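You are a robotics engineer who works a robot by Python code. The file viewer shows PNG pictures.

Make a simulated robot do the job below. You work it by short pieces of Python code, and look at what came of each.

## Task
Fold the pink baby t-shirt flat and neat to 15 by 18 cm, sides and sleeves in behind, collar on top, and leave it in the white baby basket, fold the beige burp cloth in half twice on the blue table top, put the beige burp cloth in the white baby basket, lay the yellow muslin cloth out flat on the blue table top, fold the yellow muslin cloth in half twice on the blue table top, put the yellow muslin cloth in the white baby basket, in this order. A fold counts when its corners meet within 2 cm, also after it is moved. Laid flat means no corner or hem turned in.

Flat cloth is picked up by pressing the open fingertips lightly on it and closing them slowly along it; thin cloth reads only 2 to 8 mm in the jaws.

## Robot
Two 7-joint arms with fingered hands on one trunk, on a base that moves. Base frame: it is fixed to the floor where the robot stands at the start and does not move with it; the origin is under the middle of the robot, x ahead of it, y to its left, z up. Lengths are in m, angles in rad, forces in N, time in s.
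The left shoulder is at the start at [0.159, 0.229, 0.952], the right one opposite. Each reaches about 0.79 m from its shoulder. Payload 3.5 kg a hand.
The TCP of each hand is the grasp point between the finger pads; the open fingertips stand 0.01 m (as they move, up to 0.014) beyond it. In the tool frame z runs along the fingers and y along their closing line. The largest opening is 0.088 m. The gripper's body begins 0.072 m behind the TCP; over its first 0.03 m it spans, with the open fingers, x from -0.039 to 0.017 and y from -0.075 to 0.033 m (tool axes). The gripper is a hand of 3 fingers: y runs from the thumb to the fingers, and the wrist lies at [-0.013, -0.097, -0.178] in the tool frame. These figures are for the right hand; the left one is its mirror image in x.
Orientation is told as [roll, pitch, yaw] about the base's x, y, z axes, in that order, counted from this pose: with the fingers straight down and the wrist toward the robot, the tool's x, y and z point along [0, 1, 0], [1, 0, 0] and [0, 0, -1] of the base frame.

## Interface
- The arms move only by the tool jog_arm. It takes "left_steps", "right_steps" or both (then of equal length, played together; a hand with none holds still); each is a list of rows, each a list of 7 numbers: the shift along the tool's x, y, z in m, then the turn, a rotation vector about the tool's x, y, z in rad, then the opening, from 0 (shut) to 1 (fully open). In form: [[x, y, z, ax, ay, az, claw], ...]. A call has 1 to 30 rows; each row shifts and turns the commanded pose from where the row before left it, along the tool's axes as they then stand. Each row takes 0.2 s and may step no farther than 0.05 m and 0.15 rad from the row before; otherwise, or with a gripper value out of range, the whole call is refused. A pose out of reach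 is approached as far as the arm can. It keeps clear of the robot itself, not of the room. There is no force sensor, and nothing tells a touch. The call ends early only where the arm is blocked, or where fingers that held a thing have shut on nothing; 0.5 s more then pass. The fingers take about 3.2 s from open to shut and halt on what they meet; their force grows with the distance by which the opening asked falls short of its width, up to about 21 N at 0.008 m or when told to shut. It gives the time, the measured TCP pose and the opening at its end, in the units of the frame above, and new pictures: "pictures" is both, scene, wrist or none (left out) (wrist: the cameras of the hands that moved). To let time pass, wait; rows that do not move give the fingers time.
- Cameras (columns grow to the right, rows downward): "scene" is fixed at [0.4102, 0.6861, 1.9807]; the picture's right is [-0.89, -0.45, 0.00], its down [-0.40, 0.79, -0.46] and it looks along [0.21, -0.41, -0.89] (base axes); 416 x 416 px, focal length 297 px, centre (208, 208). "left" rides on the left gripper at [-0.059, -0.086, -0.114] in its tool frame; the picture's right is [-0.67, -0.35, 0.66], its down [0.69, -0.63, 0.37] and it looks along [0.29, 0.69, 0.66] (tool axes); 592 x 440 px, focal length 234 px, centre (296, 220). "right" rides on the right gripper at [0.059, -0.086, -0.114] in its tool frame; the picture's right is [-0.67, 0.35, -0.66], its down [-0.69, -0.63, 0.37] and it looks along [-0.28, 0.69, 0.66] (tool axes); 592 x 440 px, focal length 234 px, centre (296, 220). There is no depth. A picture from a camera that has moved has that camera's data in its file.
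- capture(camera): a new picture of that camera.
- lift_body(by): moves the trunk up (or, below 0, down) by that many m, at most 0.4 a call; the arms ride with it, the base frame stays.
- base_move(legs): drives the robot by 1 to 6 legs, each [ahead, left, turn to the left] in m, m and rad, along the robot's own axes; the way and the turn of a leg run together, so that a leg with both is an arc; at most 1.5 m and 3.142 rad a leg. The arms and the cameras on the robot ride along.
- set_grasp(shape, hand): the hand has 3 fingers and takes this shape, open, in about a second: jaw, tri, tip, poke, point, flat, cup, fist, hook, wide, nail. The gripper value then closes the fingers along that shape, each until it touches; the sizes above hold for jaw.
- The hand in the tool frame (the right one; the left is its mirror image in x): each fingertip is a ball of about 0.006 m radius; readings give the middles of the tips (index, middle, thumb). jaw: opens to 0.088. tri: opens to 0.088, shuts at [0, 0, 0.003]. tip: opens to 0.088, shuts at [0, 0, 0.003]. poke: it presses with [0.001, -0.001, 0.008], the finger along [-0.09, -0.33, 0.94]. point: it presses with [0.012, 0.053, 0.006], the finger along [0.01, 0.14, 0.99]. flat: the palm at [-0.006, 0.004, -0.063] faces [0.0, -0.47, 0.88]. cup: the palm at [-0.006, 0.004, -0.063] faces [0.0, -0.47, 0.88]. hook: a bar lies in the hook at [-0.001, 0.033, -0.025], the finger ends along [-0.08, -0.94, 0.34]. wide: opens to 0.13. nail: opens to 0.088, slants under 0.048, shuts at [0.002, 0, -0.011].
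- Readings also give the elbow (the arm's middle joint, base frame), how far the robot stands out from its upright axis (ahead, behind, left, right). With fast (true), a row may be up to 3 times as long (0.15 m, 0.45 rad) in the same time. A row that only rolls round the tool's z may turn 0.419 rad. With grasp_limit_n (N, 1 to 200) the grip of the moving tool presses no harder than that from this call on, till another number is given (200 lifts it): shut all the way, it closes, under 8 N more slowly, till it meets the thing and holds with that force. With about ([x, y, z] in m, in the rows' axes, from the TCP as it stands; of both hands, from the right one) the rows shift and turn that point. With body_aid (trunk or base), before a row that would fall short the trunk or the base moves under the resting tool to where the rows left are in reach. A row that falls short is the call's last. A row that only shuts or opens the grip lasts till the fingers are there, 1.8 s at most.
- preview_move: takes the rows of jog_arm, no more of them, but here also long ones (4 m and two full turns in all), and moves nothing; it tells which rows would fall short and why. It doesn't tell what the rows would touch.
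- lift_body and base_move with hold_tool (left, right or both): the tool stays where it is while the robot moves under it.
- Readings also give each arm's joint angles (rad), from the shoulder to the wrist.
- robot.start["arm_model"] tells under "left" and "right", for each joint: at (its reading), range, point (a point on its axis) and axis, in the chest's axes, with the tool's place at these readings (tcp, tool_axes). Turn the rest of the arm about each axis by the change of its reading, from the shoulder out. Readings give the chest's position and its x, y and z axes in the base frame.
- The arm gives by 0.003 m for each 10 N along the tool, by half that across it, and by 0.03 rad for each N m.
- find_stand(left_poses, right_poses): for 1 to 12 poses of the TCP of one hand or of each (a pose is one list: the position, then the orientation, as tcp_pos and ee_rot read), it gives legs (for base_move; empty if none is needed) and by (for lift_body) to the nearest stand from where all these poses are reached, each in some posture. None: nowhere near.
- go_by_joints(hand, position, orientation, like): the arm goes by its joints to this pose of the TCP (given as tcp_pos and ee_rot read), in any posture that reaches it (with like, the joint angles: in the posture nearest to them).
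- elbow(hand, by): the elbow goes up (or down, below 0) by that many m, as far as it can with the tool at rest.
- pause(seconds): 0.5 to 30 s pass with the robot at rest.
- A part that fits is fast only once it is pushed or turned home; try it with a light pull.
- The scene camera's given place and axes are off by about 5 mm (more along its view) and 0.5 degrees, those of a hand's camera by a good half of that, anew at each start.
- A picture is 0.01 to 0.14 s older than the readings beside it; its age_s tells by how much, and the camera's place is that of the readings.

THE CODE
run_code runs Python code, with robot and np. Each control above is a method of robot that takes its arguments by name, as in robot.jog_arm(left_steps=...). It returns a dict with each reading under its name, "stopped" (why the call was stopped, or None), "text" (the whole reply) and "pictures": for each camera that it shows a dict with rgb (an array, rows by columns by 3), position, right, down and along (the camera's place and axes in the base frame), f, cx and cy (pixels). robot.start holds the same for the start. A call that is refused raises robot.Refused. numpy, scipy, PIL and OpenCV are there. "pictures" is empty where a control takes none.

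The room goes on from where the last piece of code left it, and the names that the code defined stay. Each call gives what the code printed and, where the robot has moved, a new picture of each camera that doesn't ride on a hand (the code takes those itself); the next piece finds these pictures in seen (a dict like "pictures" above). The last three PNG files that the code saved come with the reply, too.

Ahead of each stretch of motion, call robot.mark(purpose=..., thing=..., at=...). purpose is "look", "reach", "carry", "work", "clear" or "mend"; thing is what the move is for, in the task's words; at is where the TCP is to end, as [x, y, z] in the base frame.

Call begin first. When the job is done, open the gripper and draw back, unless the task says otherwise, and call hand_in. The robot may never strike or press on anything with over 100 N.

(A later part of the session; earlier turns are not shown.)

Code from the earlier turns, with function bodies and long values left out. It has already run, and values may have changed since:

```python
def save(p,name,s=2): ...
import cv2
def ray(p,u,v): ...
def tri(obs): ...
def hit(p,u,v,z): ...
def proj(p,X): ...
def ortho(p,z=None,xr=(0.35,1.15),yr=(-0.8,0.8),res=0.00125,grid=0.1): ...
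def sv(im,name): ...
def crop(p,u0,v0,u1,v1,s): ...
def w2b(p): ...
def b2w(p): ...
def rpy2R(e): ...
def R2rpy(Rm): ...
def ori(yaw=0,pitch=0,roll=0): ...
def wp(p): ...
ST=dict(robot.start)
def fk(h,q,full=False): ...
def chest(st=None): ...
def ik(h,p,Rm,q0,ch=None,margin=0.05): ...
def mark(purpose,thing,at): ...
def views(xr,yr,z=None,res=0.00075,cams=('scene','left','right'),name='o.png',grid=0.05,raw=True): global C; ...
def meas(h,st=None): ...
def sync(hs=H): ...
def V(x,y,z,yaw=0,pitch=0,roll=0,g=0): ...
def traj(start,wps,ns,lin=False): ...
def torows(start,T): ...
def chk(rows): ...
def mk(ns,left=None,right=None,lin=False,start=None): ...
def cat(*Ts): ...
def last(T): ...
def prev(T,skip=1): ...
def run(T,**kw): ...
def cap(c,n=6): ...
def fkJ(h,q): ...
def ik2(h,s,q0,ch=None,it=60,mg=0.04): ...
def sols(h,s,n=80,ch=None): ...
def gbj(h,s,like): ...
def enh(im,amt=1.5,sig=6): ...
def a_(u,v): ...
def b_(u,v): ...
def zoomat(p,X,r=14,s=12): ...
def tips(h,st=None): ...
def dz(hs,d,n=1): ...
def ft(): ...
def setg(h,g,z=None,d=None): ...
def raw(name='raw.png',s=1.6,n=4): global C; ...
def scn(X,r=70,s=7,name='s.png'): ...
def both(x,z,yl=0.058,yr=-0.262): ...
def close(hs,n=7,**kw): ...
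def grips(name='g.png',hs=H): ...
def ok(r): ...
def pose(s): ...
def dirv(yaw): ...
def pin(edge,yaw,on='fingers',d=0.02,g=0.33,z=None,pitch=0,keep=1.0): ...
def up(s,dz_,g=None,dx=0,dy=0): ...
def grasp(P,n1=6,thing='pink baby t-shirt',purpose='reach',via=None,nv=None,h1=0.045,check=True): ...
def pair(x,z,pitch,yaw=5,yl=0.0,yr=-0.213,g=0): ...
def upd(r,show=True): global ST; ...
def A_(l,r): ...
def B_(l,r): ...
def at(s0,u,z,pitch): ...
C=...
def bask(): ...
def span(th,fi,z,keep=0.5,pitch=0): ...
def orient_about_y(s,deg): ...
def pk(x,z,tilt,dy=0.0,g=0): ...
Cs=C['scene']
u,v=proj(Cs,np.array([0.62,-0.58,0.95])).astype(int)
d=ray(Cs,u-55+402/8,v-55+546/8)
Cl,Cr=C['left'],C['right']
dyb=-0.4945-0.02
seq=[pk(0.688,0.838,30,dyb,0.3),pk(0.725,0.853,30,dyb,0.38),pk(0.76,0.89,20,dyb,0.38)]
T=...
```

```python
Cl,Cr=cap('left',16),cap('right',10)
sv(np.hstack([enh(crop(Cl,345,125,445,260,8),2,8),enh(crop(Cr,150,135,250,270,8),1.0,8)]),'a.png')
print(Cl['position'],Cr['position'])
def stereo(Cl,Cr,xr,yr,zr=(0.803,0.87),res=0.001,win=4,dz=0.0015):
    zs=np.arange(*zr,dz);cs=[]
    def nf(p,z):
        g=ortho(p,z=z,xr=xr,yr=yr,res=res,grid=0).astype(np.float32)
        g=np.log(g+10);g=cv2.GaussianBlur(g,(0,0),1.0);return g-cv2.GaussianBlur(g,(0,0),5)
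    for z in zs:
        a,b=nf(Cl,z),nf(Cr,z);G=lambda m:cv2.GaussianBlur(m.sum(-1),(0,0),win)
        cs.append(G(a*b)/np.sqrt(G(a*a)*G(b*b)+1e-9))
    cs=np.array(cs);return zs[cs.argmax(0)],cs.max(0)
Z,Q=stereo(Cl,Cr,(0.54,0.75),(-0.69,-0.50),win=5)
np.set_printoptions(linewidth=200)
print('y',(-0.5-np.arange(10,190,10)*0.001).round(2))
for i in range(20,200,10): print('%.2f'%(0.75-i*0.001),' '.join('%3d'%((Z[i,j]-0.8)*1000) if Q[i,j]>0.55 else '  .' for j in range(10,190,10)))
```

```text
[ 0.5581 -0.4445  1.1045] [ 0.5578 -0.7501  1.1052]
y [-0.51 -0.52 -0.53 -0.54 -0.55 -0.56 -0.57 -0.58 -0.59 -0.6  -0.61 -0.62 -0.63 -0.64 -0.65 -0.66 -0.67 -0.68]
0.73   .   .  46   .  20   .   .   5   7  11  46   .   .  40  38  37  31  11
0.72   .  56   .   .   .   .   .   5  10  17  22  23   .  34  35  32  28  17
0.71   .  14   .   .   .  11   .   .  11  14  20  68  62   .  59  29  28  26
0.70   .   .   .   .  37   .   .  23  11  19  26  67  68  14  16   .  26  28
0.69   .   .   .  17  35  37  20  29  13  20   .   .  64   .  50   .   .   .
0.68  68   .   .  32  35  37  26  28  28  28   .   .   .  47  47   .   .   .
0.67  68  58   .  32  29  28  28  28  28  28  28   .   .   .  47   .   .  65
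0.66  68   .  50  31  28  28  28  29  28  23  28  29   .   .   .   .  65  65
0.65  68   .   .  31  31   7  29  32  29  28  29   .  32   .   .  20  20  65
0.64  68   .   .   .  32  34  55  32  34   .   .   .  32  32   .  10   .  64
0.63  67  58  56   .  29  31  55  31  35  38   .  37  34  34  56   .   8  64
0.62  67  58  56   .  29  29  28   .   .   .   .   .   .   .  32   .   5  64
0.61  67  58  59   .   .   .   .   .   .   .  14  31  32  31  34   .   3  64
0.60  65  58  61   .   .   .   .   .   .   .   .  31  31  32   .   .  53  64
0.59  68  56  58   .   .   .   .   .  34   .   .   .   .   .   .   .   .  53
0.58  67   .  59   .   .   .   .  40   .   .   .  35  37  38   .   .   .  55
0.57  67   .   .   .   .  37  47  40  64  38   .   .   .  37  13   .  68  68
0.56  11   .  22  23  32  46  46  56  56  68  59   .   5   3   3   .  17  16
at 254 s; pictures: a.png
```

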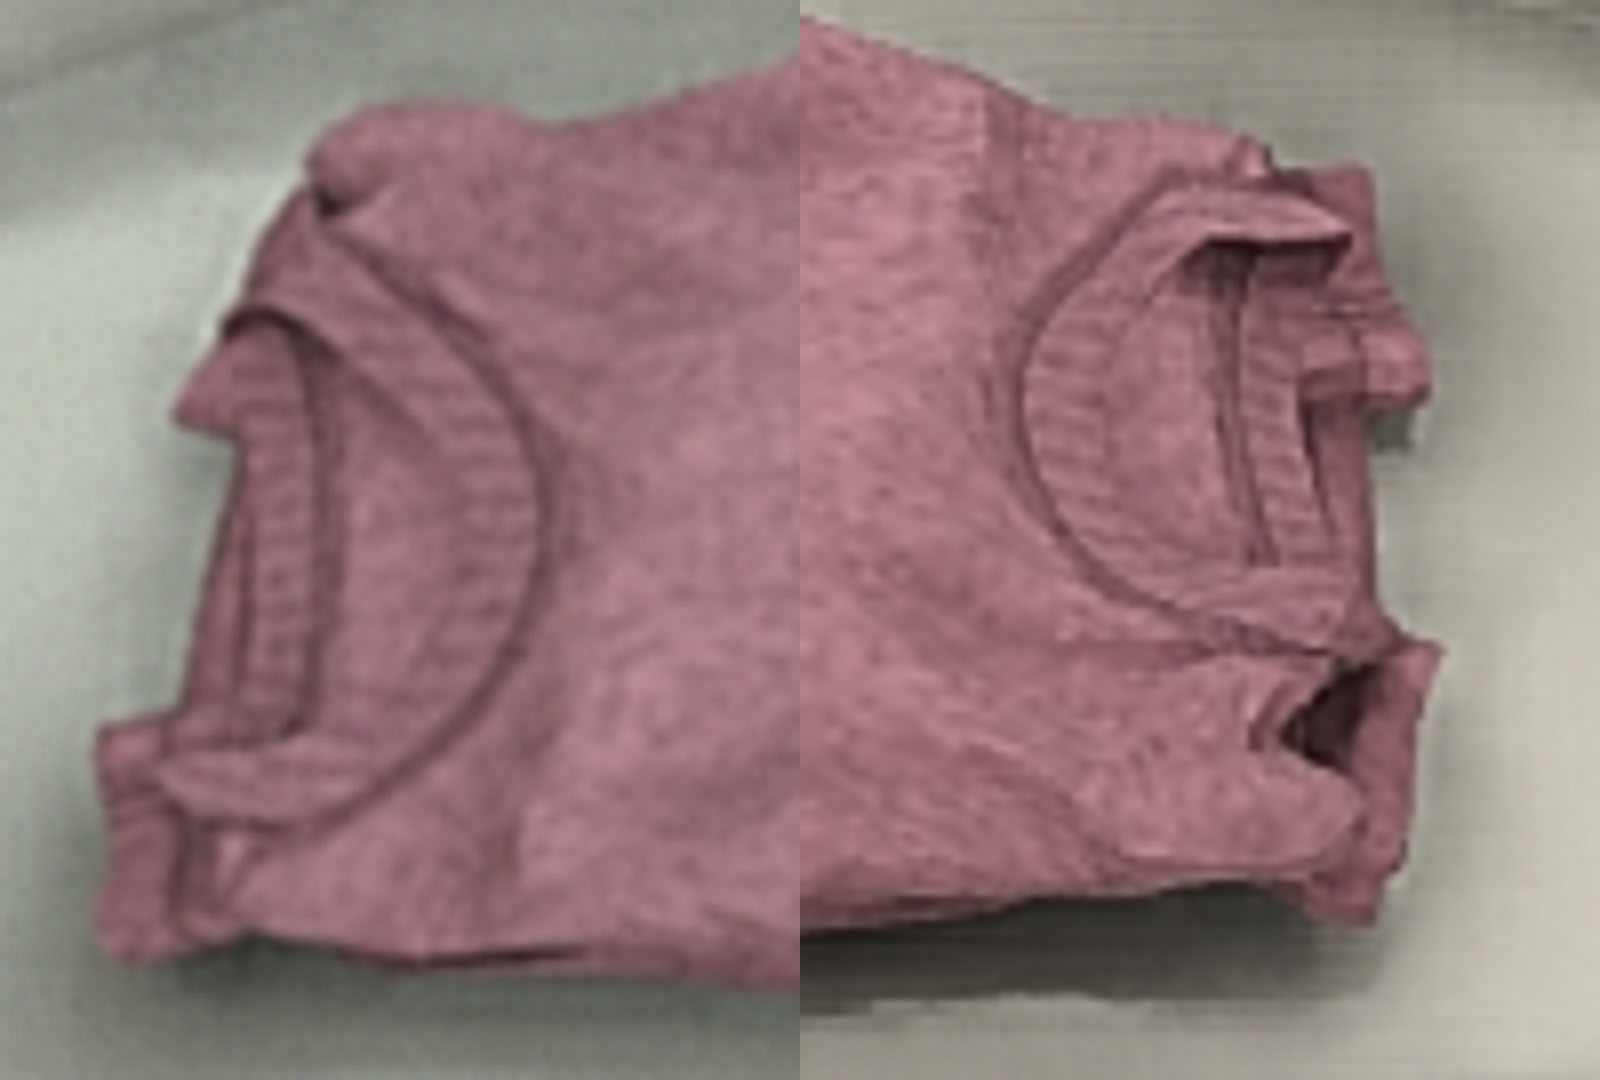

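```python
def A_(l,r): return tri([(Cl,345+l[0]/8,125+l[1]/8),(Cr,150+(r[0]-800)/8,135+r[1]/8)])
print('corner tip',A_((308,162),(1362,808)))
print('V apex',A_((335,212),(1285,735)),A_((385,195),(1248,735)))
print('R collar point',A_((220,330),(1352,575)))
print('L collar point',A_((160,768),(1350,238)))
print('hem R flap',A_((172,415),(1442,650)),'hem L flap',A_((100,730),(1428,390)),A_((100,945),(1368,168)))
print('neck front',A_((545,520),(1020,390)))
```

```text
corner tip (array([ 0.6925, -0.6625,  0.8448]), [0.0006, 0.0006])
V apex (array([ 0.6842, -0.6501,  0.8444]), [0.0027, 0.0027]) (array([ 0.6767, -0.6508,  0.8453]), [0.0015, 0.0015])
R collar point (array([ 0.6965, -0.6251,  0.8519]), [0.004, 0.004])
L collar point (array([ 0.7078, -0.552 ,  0.8383]), [0.0002, 0.0002])
hem R flap (array([ 0.7211, -0.6271,  0.8273]), [0.0009, 0.0009]) hem L flap (array([ 0.7317, -0.5681,  0.8179]), [0.0004, 0.0004]) (array([ 0.7213, -0.525 ,  0.8252]), [0.0002, 0.0002])
neck front (array([ 0.6509, -0.5913,  0.8357]), [0.0006, 0.0006])
at 254 s; pictures: none, as the robot has not moved
```

```python
sync()
a=V(0.685,-0.651,0.8445,8,0,0,0.33);b=V(0.687,-0.651,0.8445,8,0,0,0)
if grasp({'right':(a,b)},n1=7,h1=0.04,purpose='mend'):
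    sv(enh(crop(cap('left',8),345,125,465,260,7),2,8),'a.png')
```

```text
right n 20 max step (np.float64(0.027), np.float64(0.138))
every row is in reach
right fingertips at the last pose, as now bent (base frame): [[0.779, -0.552, 0.842], [0.783, -0.565, 0.842], [0.743, -0.567, 0.843]]
t=257.6 stopped: None
  left [ 0.66   -0.4613  0.9901] [  0.2   0.2 -45. ] w 0.0269 elb [ 0.434 -0.171  1.068] q [1.56, 1.121, -0.785, 1.794, 1.972, -1.557, 0.702]
  right [ 0.6852 -0.6514  0.8445] [0.1 0.3 8.1] w 0.0294 elb [ 0.479 -0.914  1.15 ] q [2.082, 0.831, -1.859, 1.78, 1.398, -1.08, 1.808]
   err right [ 0.2 -0.4  0.   0.1  0.3  0.1]
t=259.8 stopped: None
  left [ 0.66   -0.4612  0.9901] [  0.2   0.2 -45. ] w 0.0269 elb [ 0.434 -0.171  1.068] q [1.56, 1.121, -0.785, 1.794, 1.972, -1.557, 0.702]
  right [ 0.687  -0.6504  0.845 ] [0.1 0.3 8.1] w 0.0061 elb [ 0.48  -0.913  1.15 ] q [2.08, 0.827, -1.857, 1.77, 1.401, -1.079, 1.803]
   err right [-0.   0.6  0.5  0.1  0.3  0.1]
   left [-0.0046  0.0181  0.0037  0.0088  0.019   0.0033 -0.0002 -0.02    0.0036] tipz [0.9863 0.9868 0.9866]
   right [ 0.0024  0.0072  0.0026 -0.0087  0.0052  0.001   0.0002 -0.0017 -0.0004] tipz [0.8424 0.844  0.8454]
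at 260 s; pictures: scene, g.png, a.png
```

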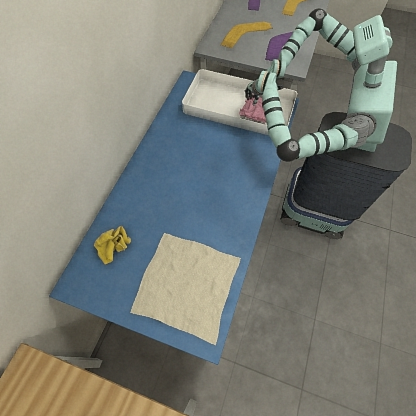

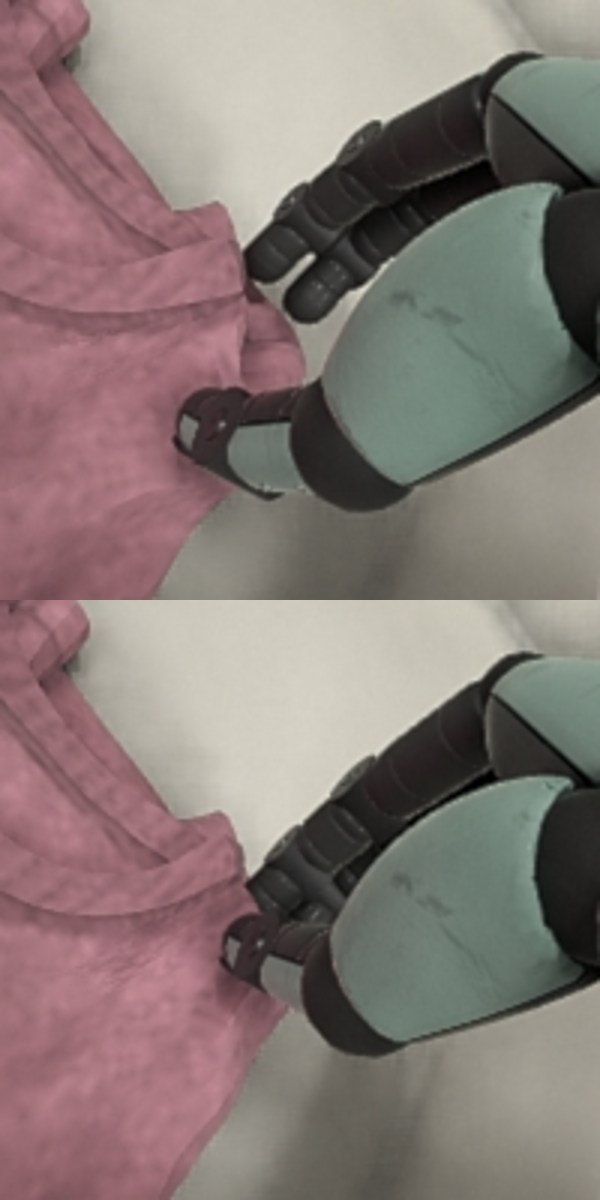

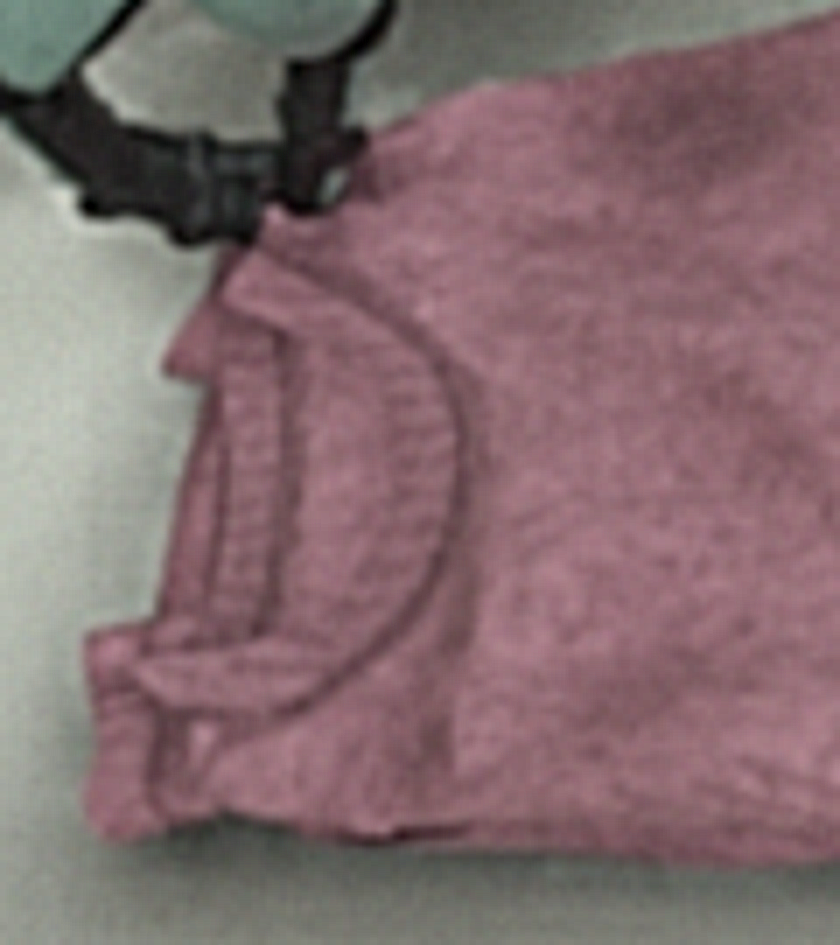

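```python
views((0.45,0.85),(-0.8,-0.4),z=0.83,res=0.0008)
scn([0.65,-0.6,0.83],r=60,s=7)
print(meas('right'),meas('left'),ST['right_grip_width'])
```

```text
[ 0.687  -0.6504  0.845   8.0761  0.2865  0.1146] [  0.66    -0.4612   0.9901 -44.9798   0.1719   0.2292] 0.0061
at 260 s; pictures: o.png, raw.png, s.png
```

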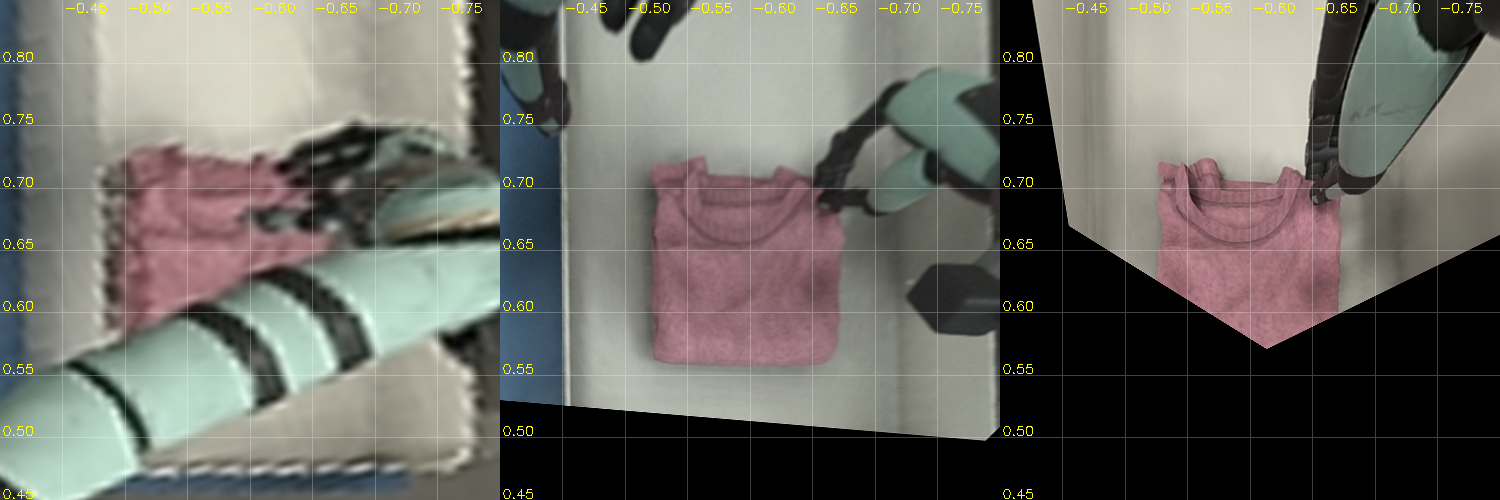

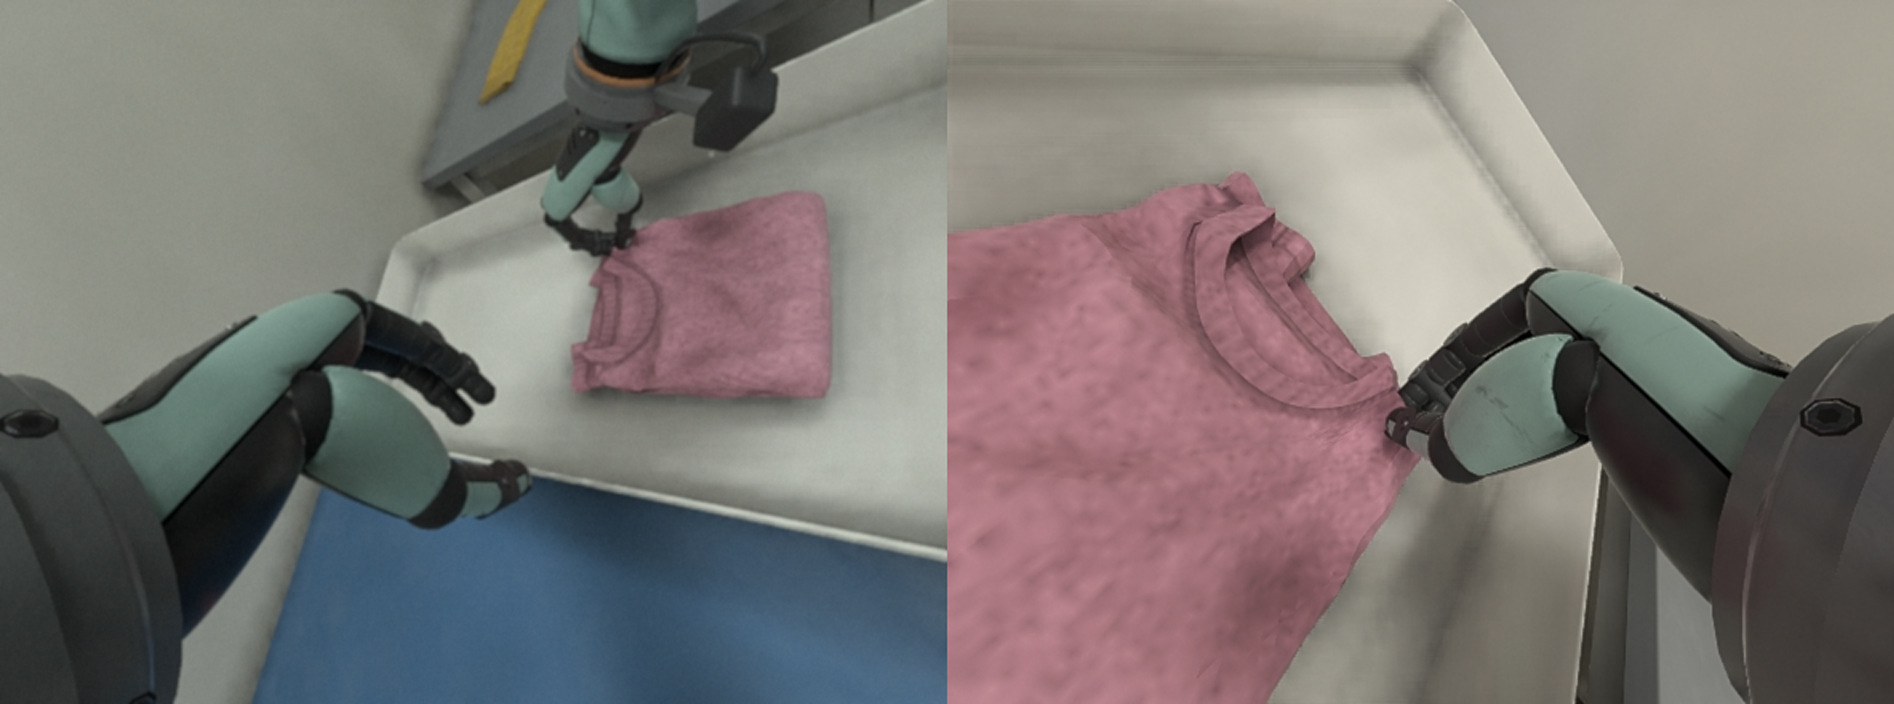

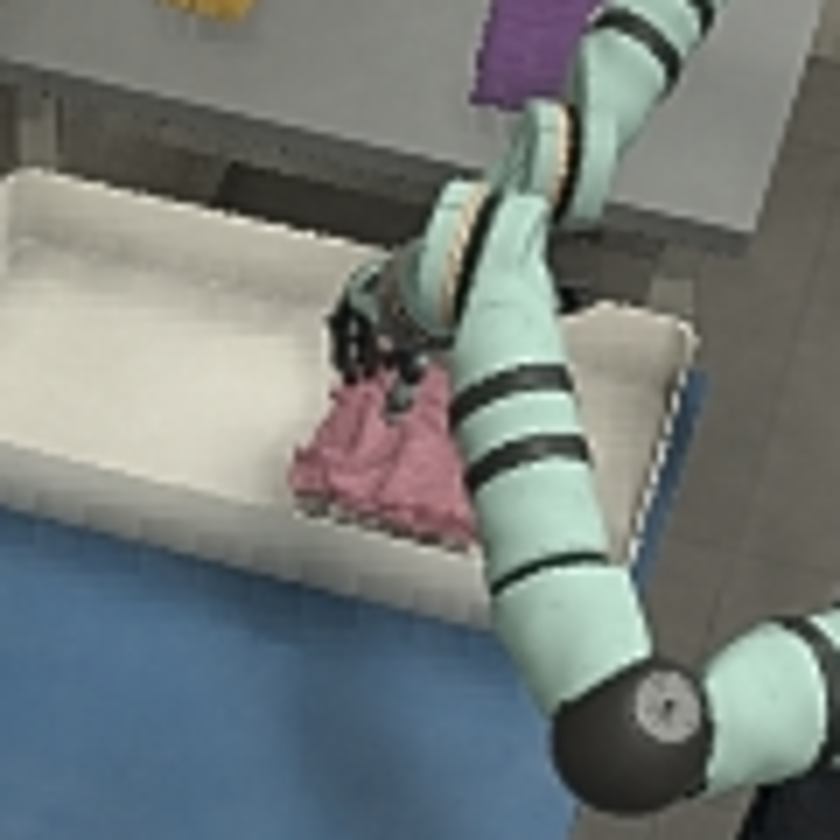

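```python
T=mk([3,5,2,4],right=[V(0.701,-0.653,0.839,8,0,0,0),V(0.711,-0.652,0.840,8,0,0,0.22),V(0.716,-0.652,0.86,8,0,0,0.3),V(0.70,-0.67,0.99,12,0,0,0.3)],lin=True)
r=prev(T)
if ok(r):
    mark('clear','pink baby t-shirt',[0.70,-0.67,0.99]);run(T)
    views((0.45,0.85),(-0.8,-0.4),z=0.828,res=0.0008)
    scn([0.65,-0.6,0.83],r=60,s=7)
```

```text
right n 14 max step (np.float64(0.033), np.float64(0.017))
every row is in reach
right fingertips at the last pose, as now bent (base frame): [[0.783, -0.575, 0.988], [0.785, -0.586, 0.989], [0.775, -0.579, 0.99]]
t=263.2 stopped: None
  left [ 0.6601 -0.4612  0.9899] [  0.2   0.2 -45. ] w 0.0269 elb [ 0.434 -0.171  1.068] q [1.555, 1.119, -0.787, 1.792, 1.969, -1.555, 0.698]
  right [ 0.701  -0.67    0.9905] [ 0.2  0.  11.6] w 0.0241 elb [ 0.443 -0.938  1.21 ] q [2.278, 0.976, -1.745, 1.682, 1.822, -1.183, 1.401]
   err right [ 1.   0.   0.5 -0.4  0.   0.2]
at 263 s; pictures: scene, o.png, raw.png, s.png
```

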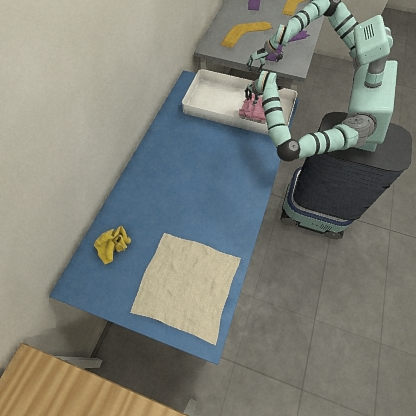

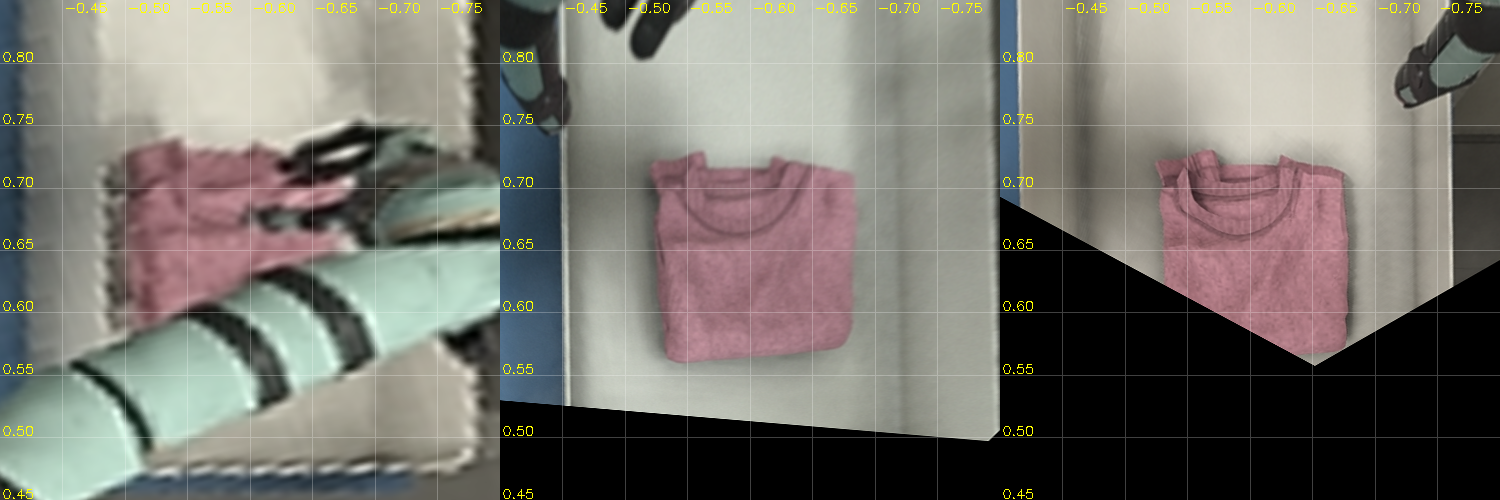

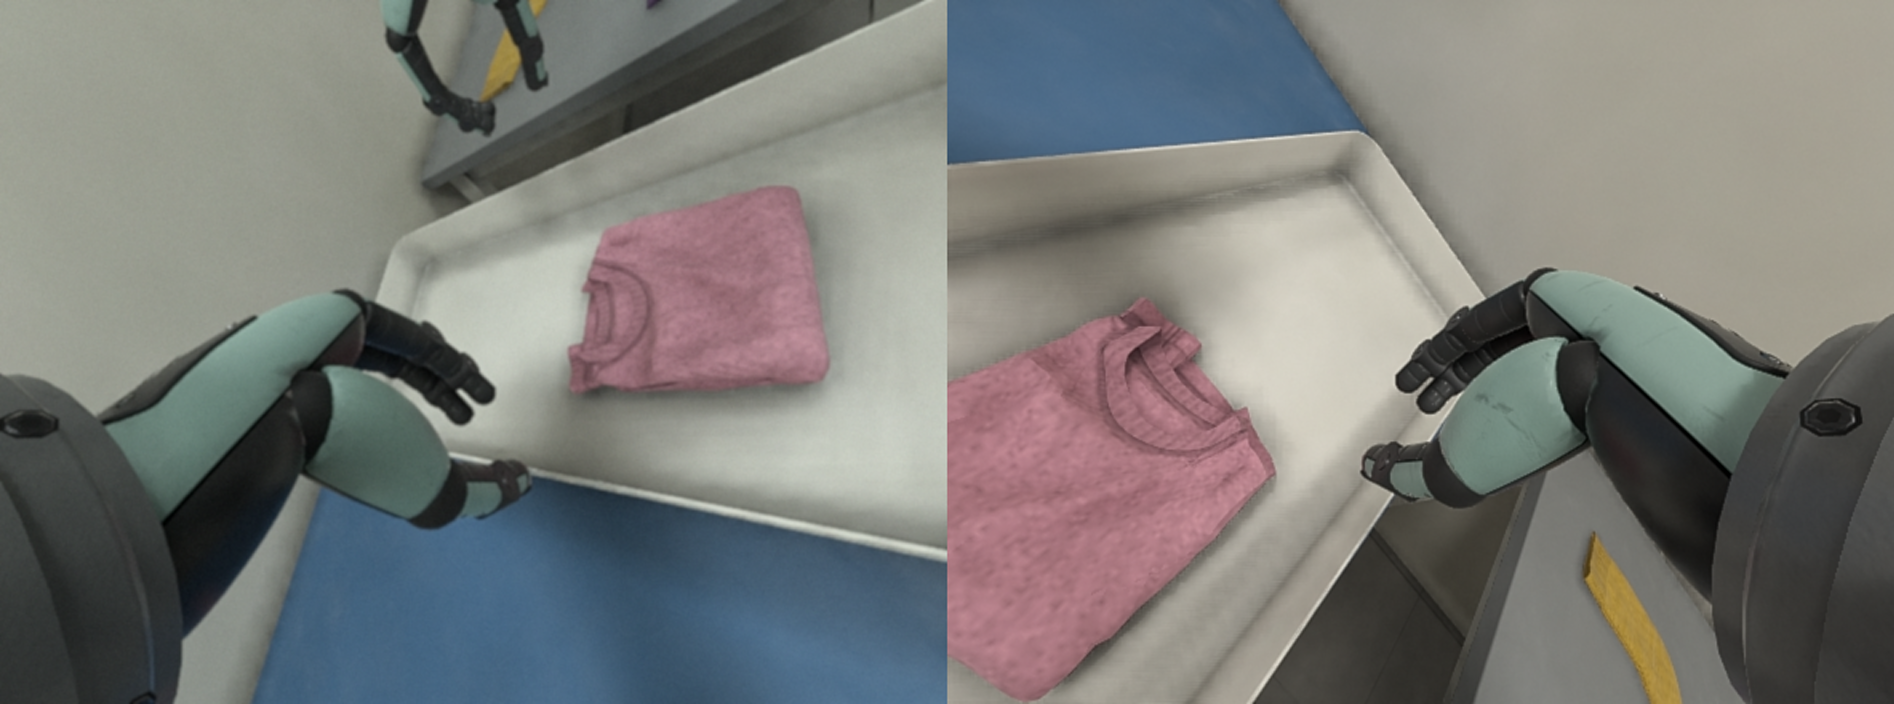

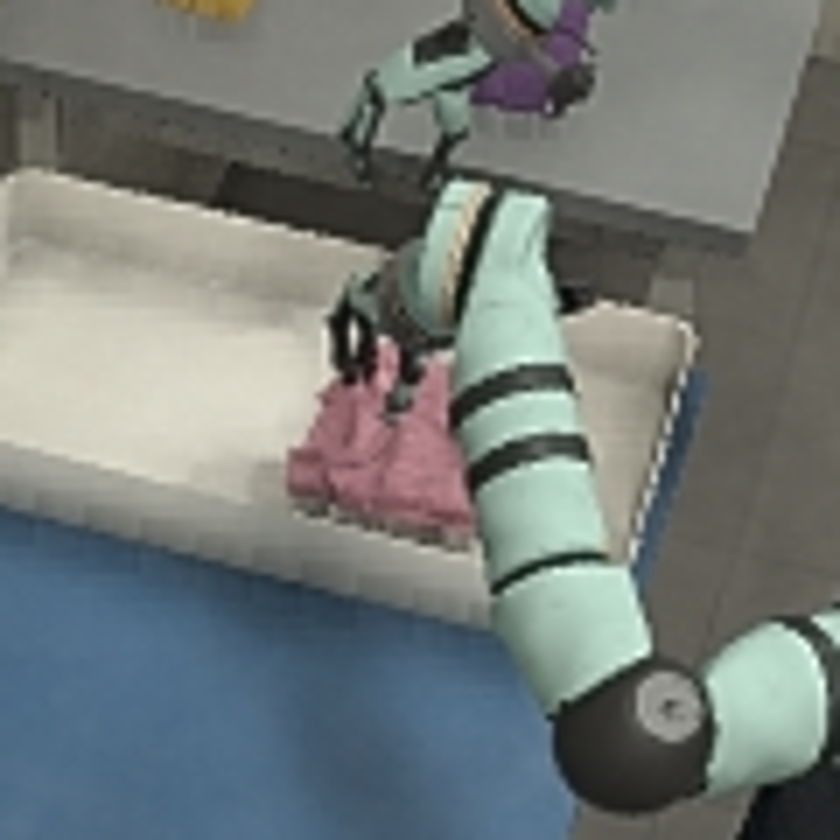

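```python
def pinkrect(c,z):
    res=0.0005;xr=(0.5,0.8);yr=(-0.75,-0.45)
    im=ortho(C[c],z=z,xr=xr,yr=yr,res=res,grid=0).astype(int)
    m=((im[...,0]-im[...,1]>22)&(im[...,0]>60)).astype(np.uint8)
    n,l,s,_=cv2.connectedComponentsWithStats(m);k=1+np.argmax(s[1:,4]);m=(l==k).astype(np.uint8)
    cn=max(cv2.findContours(m,0,1)[0],key=len);rr=cv2.minAreaRect(cn)
    print(c,z,np.array(rr[1])*res,rr[2],'area',m.sum()*res*res)
for z in (0.812,0.82,0.83): pinkrect('left',z)
sv(np.hstack([ortho(C[c],z=0.82,xr=(0.52,0.78),yr=(-0.73,-0.47),res=0.00035,grid=0.02) for c in ('left','right')]),'o.png')
```

```text
left 0.812 [0.1763 0.1712] 86.4576416015625 area 0.026368750000000003
left 0.82 [0.1716 0.1664] 86.54915618896484 area 0.0249445
left 0.83 [0.1657 0.1606] 86.46043395996094 area 0.023231750000000002
at 263 s; pictures: o.png
```

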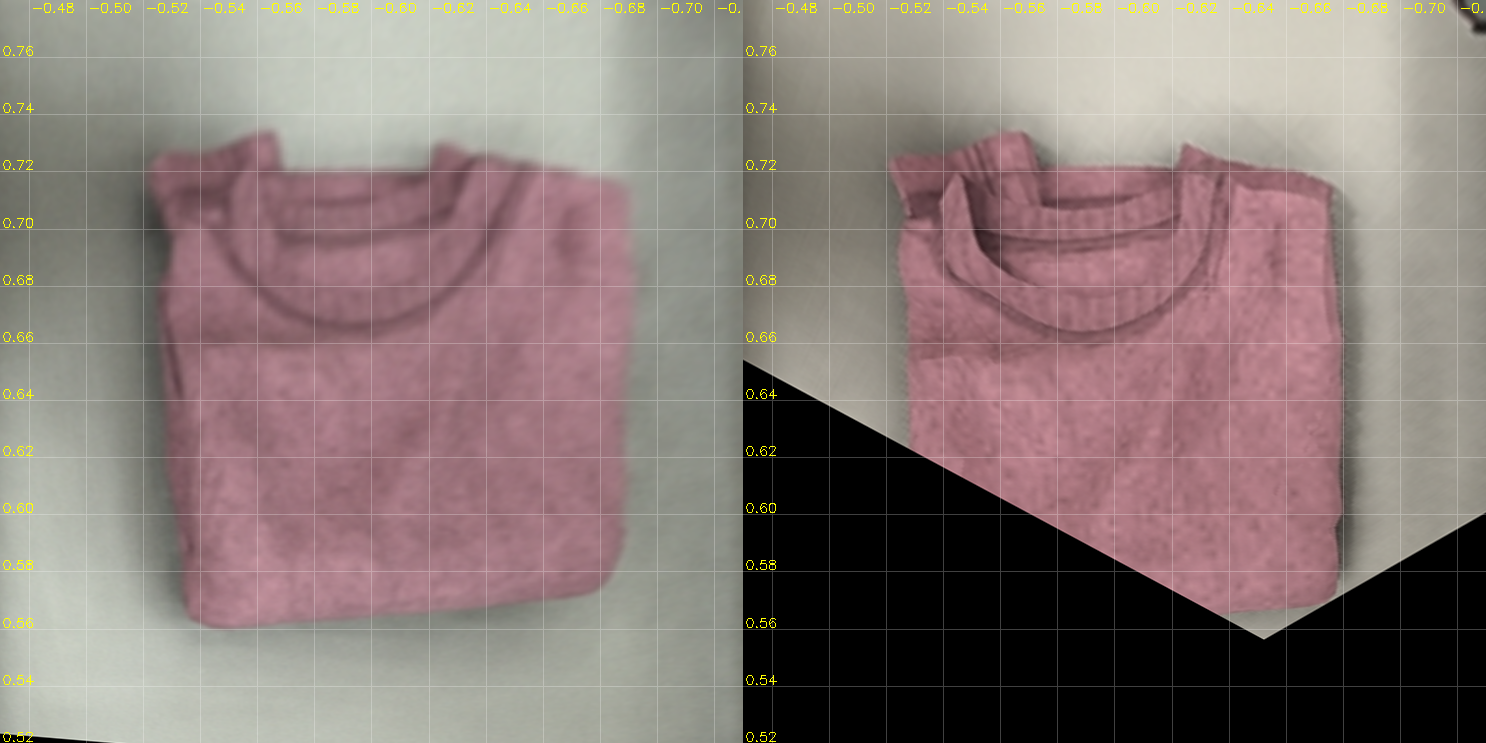

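```python
cp,cR=chest();print(cp,cR.round(3))
def basew():
    x,y,hd=ST['robot x, y, heading'];return np.r_[b2w([x,y,0])[:2],np.degrees(hd)-7.05]
print(basew())
def feas(h,s,ch,q0=None,tries=6):
    q0=np.array(ST[h+'_joint angles']) if q0 is None else q0
    rg=np.random.default_rng(0)
    for k in range(tries):
        q,e,el=ik2(h,s,q0+(rg.normal(0,0.35,7) if k else 0),ch)
        if e<1e-3 and q[5]<0: return q,el
    return None
bx=basew()
for dzc in (0,-0.09):
  ch=(np.array([cp[0]-bx[0],0,cp[2]+dzc]),cR)
  print('trunk',dzc)
  for yaw,pitch,lat in [(0,0,-0.16),(0,15,-0.16),(0,-15,-0.16),(0,-30,-0.16),(20,0,-0.07),(20,-20,-0.07),(90,0,-0.17),(90,0,0.0),(90,0,0.17)]:
    xs=[x for x in np.arange(0.25,0.95,0.02) if feas('right',V(x,lat,0.81,yaw,pitch),ch,tries=4) is not None]
    print(' ',yaw,pitch,lat,(round(min(xs),2),round(max(xs),2),len(xs)) if xs else None)
```

```text
[ 0.1438 -0.5971  1.0494] [[ 0.963 -0.002  0.27 ]
 [ 0.002  1.     0.001]
 [-0.27  -0.     0.963]]
[ 0.0867 -0.5987  0.2839]
trunk 0
  0 0 -0.16 (np.float64(0.45), np.float64(0.79), 18)
  0 15 -0.16 (np.float64(0.41), np.float64(0.73), 17)
  0 -15 -0.16 (np.float64(0.47), np.float64(0.83), 19)
  0 -30 -0.16 (np.float64(0.49), np.float64(0.85), 19)
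  20 0 -0.07 (np.float64(0.41), np.float64(0.77), 19)
  20 -20 -0.07 (np.float64(0.45), np.float64(0.81), 19)
  90 0 -0.17 (np.float64(0.35), np.float64(0.69), 18)
  90 0 0.0 (np.float64(0.29), np.float64(0.67), 20)
  90 0 0.17 (np.float64(0.25), np.float64(0.59), 18)
trunk -0.09
  0 0 -0.16 (np.float64(0.45), np.float64(0.79), 18)
  0 15 -0.16 (np.float64(0.41), np.float64(0.75), 18)
  0 -15 -0.16 (np.float64(0.49), np.float64(0.83), 18)
  0 -30 -0.16 (np.float64(0.53), np.float64(0.87), 18)
  20 0 -0.07 (np.float64(0.43), np.float64(0.77), 18)
  20 -20 -0.07 (np.float64(0.49), np.float64(0.83), 18)
  90 0 -0.17 (np.float64(0.35), np.float64(0.69), 18)
  90 0 0.0 (np.float64(0.31), np.float64(0.67), 19)
  90 0 0.17 (np.float64(0.25), np.float64(0.59), 18)
at 263 s; pictures: none, as the robot has not moved
```

```python
def goto(xw,yw,hd=0.0,**kw):
    b=basew();a=np.radians(b[2]);d=np.array([xw,yw])-b[:2]
    leg=[float(d@[np.cos(a),np.sin(a)]),float(d@[-np.sin(a),np.cos(a)]),float(np.radians(hd-b[2])) if abs(hd-b[2])>1.0 else 0.0]
    r=robot.base_move(legs=[leg],**kw);upd(r);sync();print('base',basew());return r
for u,v in [(25,345),(195,413)]:
    print([hit(C['scene'],u,v,z).round(2) for z in (0.7,0.8,0.9)])
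BC='beige burp cloth'
mark('reach',BC,[0.675,0.315,0.99])
r=goto(0.06,0.385)
views((0.42,1.15),(0.1,0.7),res=0.0012)
```

```text
[array([1.19, 0.82, 0.7 ]), array([1.13, 0.8 , 0.8 ]), array([1.08, 0.79, 0.9 ])]
[array([0.48, 0.8 , 0.7 ]), array([0.48, 0.78, 0.8 ]), array([0.48, 0.77, 0.9 ])]
t=268.7 stopped: None
  left [0.6408 0.5241 0.9902] [  0.2   0.2 -45.3] w 0.0269 elb [0.417 0.816 1.069] q [1.555, 1.119, -0.787, 1.792, 1.969, -1.555, 0.7]
  right [0.68   0.3153 0.9907] [ 0.1 -0.  11.7] w 0.0241 elb [0.421 0.047 1.209] q [2.276, 0.976, -1.742, 1.682, 1.824, -1.18, 1.391]
base [ 0.0681  0.3887 -0.5183]
at 269 s; pictures: scene, o.png, raw.png
```

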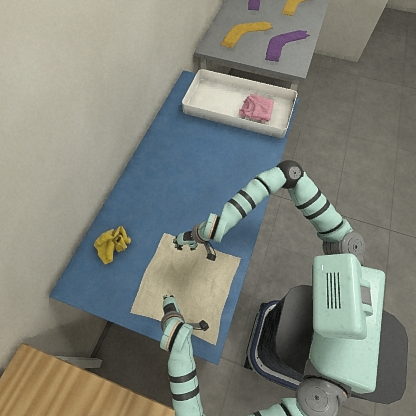

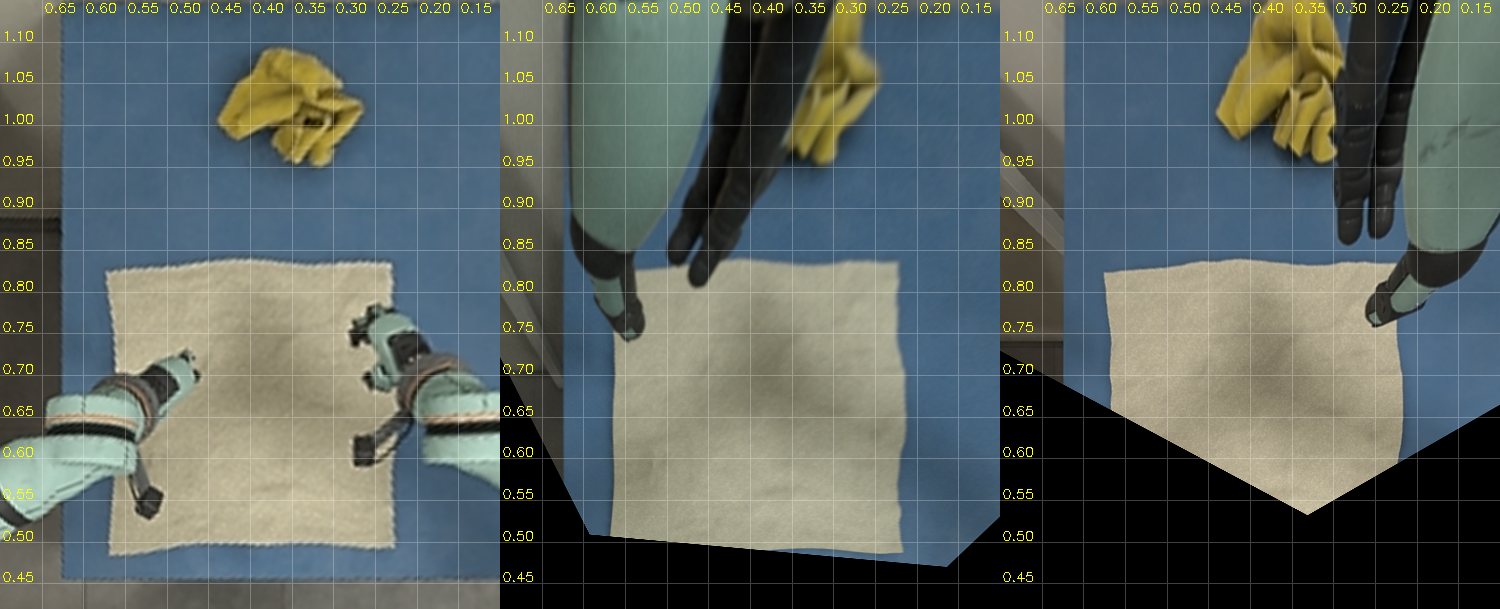

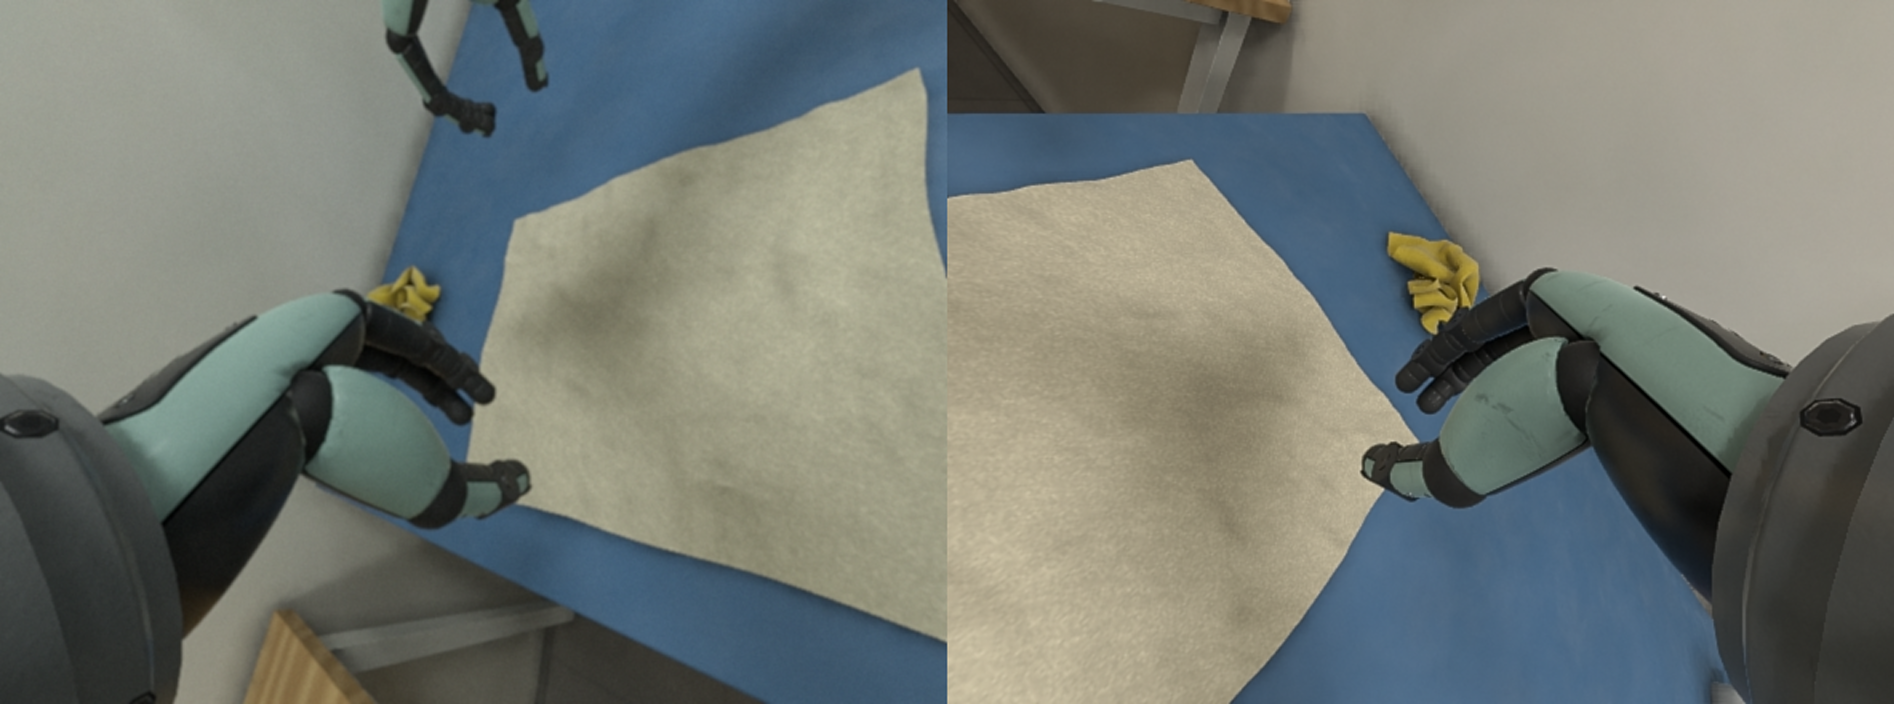

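```python
Z,Q=stereo(C['left'],C['right'],(0.6,0.75),(0.3,0.5),zr=(0.795,0.82),dz=0.0005,win=8)
print(np.percentile(Z,[10,50,90]),np.median(Q))
for z in (0.803,0.806):
    print(z,'FR',hit(C['left'],515/1.6,220/1.6,z),'NR',hit(C['left'],919/1.6,68/1.6,z),'FL',hit(C['right'],(1192-947)/1.6,160/1.6,z))
sv(np.hstack([ortho(C[c],z=0.806,xr=(0.45,0.87),yr=(0.18,0.62),res=0.0006,grid=0.02) for c in ('scene','left','right')]),'o.png')
CB0=dict(C)
```

```text
[0.804 0.806 0.808] 0.680418
0.803 FR [0.8353 0.2232 0.803 ] NR [0.4873 0.2175 0.803 ] FL [0.8235 0.5753 0.803 ]
0.806 FR [0.8323 0.2264 0.806 ] NR [0.4878 0.2207 0.806 ] FL [0.8211 0.5731 0.806 ]
at 269 s; pictures: none, as the robot has not moved
```

View /tmp/o.png

```text
The path /tmp/o.png does not exist. Please provide a valid path.
```

```python
sv(np.hstack([ortho(C[c],z=0.806,xr=(0.45,0.87),yr=(0.18,0.62),res=0.0007,grid=0.02) for c in ('scene','left','right')]),'o2.png')
```

```text
at 269 s; pictures: o2.png
```

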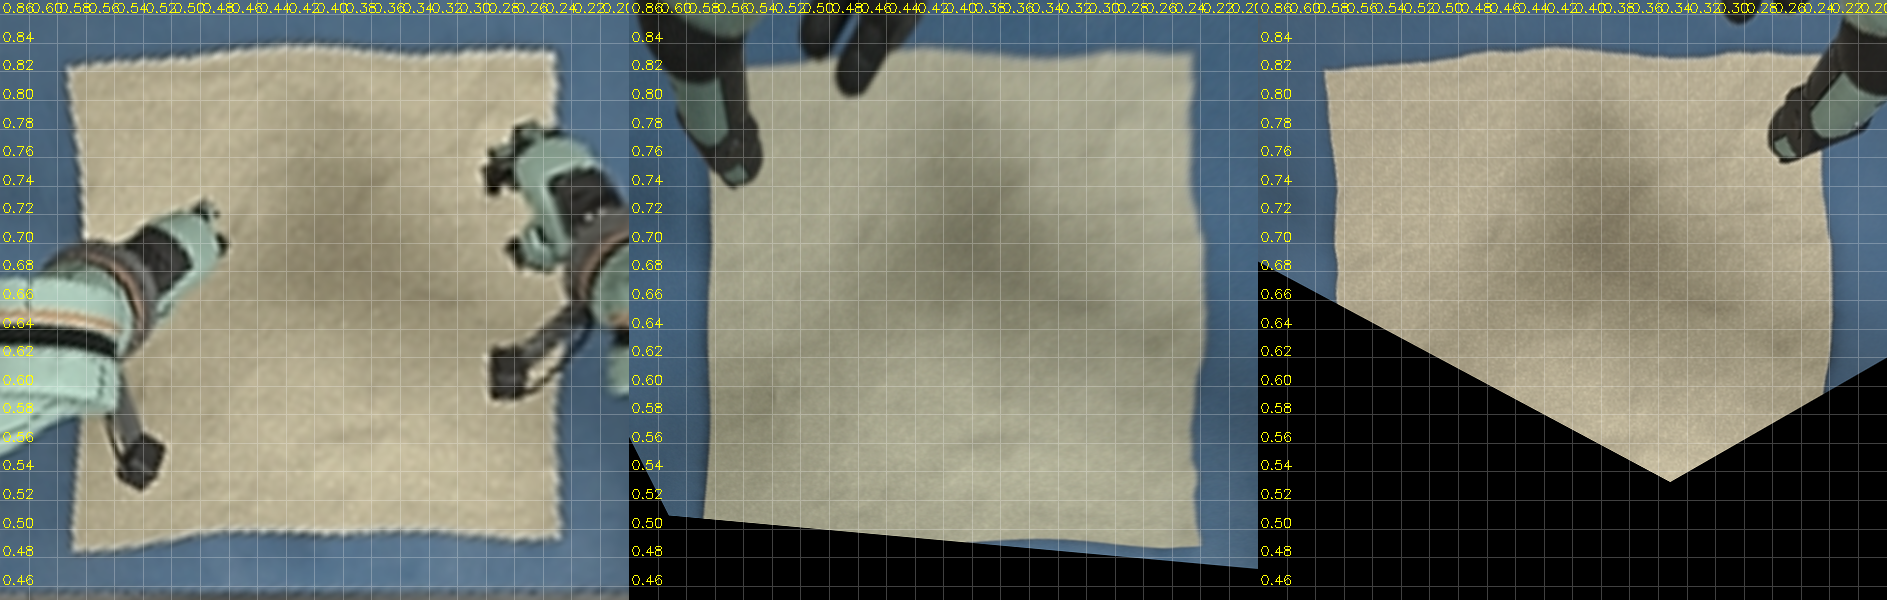

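```python
BFR=np.array([0.832,0.226]);BFL=np.array([0.821,0.573]);BNR=np.array([0.488,0.221]);BNL=np.array([0.480,0.569])
P={'left':pin([0.8222,0.552],6,on='thumb',d=0.022,g=0.38,z=0.8095,keep=0.4),'right':pin([0.832,0.247],-6,on='thumb',d=0.022,g=0.38,z=0.8095,keep=0.4)}
print(P)
grasp(P,n1=8,thing=BC)
```

```text
{'left': (array([0.8229, 0.5521, 0.8095, 6.    , 0.    , 0.    , 0.38  ]), array([0.8163, 0.5514, 0.8095, 6.    , 0.    , 0.    , 0.    ])), 'right': (array([ 0.8327,  0.2469,  0.8095, -6.    ,  0.    ,  0.    ,  0.38  ]), array([ 0.8261,  0.2476,  0.8095, -6.    ,  0.    ,  0.    ,  0.    ]))}
left n 22 max step (np.float64(0.041), np.float64(0.164))
right n 22 max step (np.float64(0.038), np.float64(0.057))
every row is in reach
left fingertips at the last pose, as now bent (base frame): [[0.762, 0.647, 0.807], [0.759, 0.66, 0.807], [0.723, 0.643, 0.807]]
right fingertips at the last pose, as now bent (base frame): [[0.809, 0.352, 0.805], [0.809, 0.338, 0.806], [0.771, 0.347, 0.806]]
Traceback (most recent call last):
  File "code88", line 4, in <module>
    grasp(P,n1=8,thing=BC)
    ~~~~~^^^^^^^^^^^^^^^^^
  File "code36", line 21, in grasp
    mark(purpose,thing,P[hs[-1]][1][:3]);r=run(T)
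                                           ~~~^^^
  File "code7", line 40, in run
    assert c[0]<=0.0495*f and c[1]<=0.1495*f,(h,c)
           ^^^^^^^^^^^^^^^^^^^^^^^^^^^^^^^^^
AssertionError: ('left', (np.float64(0.041), np.float64(0.164)))
at 269 s; pictures: scene
```

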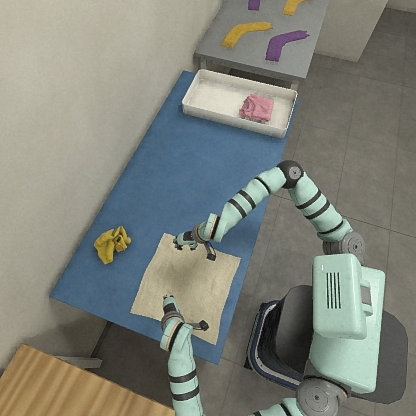

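```python
grasp(P,n1=10,thing=BC)
```

```text
left n 24 max step (np.float64(0.033), np.float64(0.133))
right n 24 max step (np.float64(0.031), np.float64(0.046))
every row is in reach
left fingertips at the last pose, as now bent (base frame): [[0.762, 0.647, 0.807], [0.759, 0.66, 0.807], [0.723, 0.643, 0.807]]
right fingertips at the last pose, as now bent (base frame): [[0.809, 0.352, 0.805], [0.809, 0.338, 0.806], [0.771, 0.347, 0.806]]
t=272.2 stopped: None
  left [0.8228 0.5516 0.8104] [ 0.2 -0.1  5.8] w 0.0328 elb [0.471 0.697 0.999] q [1.527, 0.641, -1.049, 0.974, 1.227, -1.299, 1.201]
  right [0.8335 0.2466 0.8104] [-0.1  0.  -6.1] w 0.0317 elb [0.482 0.124 1.068] q [1.847, 0.583, -1.792, 0.826, 1.688, -0.93, 1.187]
   err left [-0.1 -0.5  0.9 -0.2 -0.1  0.2]
   err right [ 0.7 -0.4  0.9 -0.1  0.  -0.1]
t=276.9 stopped: None
  left [0.8172 0.551  0.8101] [ 0.2 -0.2  5.8] w 0.0 elb [0.47  0.704 0.997] q [1.517, 0.66, -1.049, 1.025, 1.223, -1.318, 1.234]
  right [0.8275 0.2465 0.8098] [-0.2 -0.  -6.1] w 0.0 elb [0.48  0.117 1.072] q [1.857, 0.607, -1.806, 0.887, 1.663, -0.932, 1.236]
   err left [ 0.9 -0.4  0.6 -0.2 -0.2  0.2]
   err right [ 1.4 -1.1  0.3 -0.1 -0.  -0.2]
   left [-0.0059 -0.0013  0.0017  0.009  -0.0004  0.004   0.0017  0.0008  0.0018] tipz [0.8084 0.8061 0.8083]
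   right [ 0.0057 -0.0009  0.0028 -0.0096 -0.002   0.0022 -0.0008  0.0023  0.0018] tipz [0.807  0.8076 0.808 ]
at 281 s; pictures: scene, g.png
```

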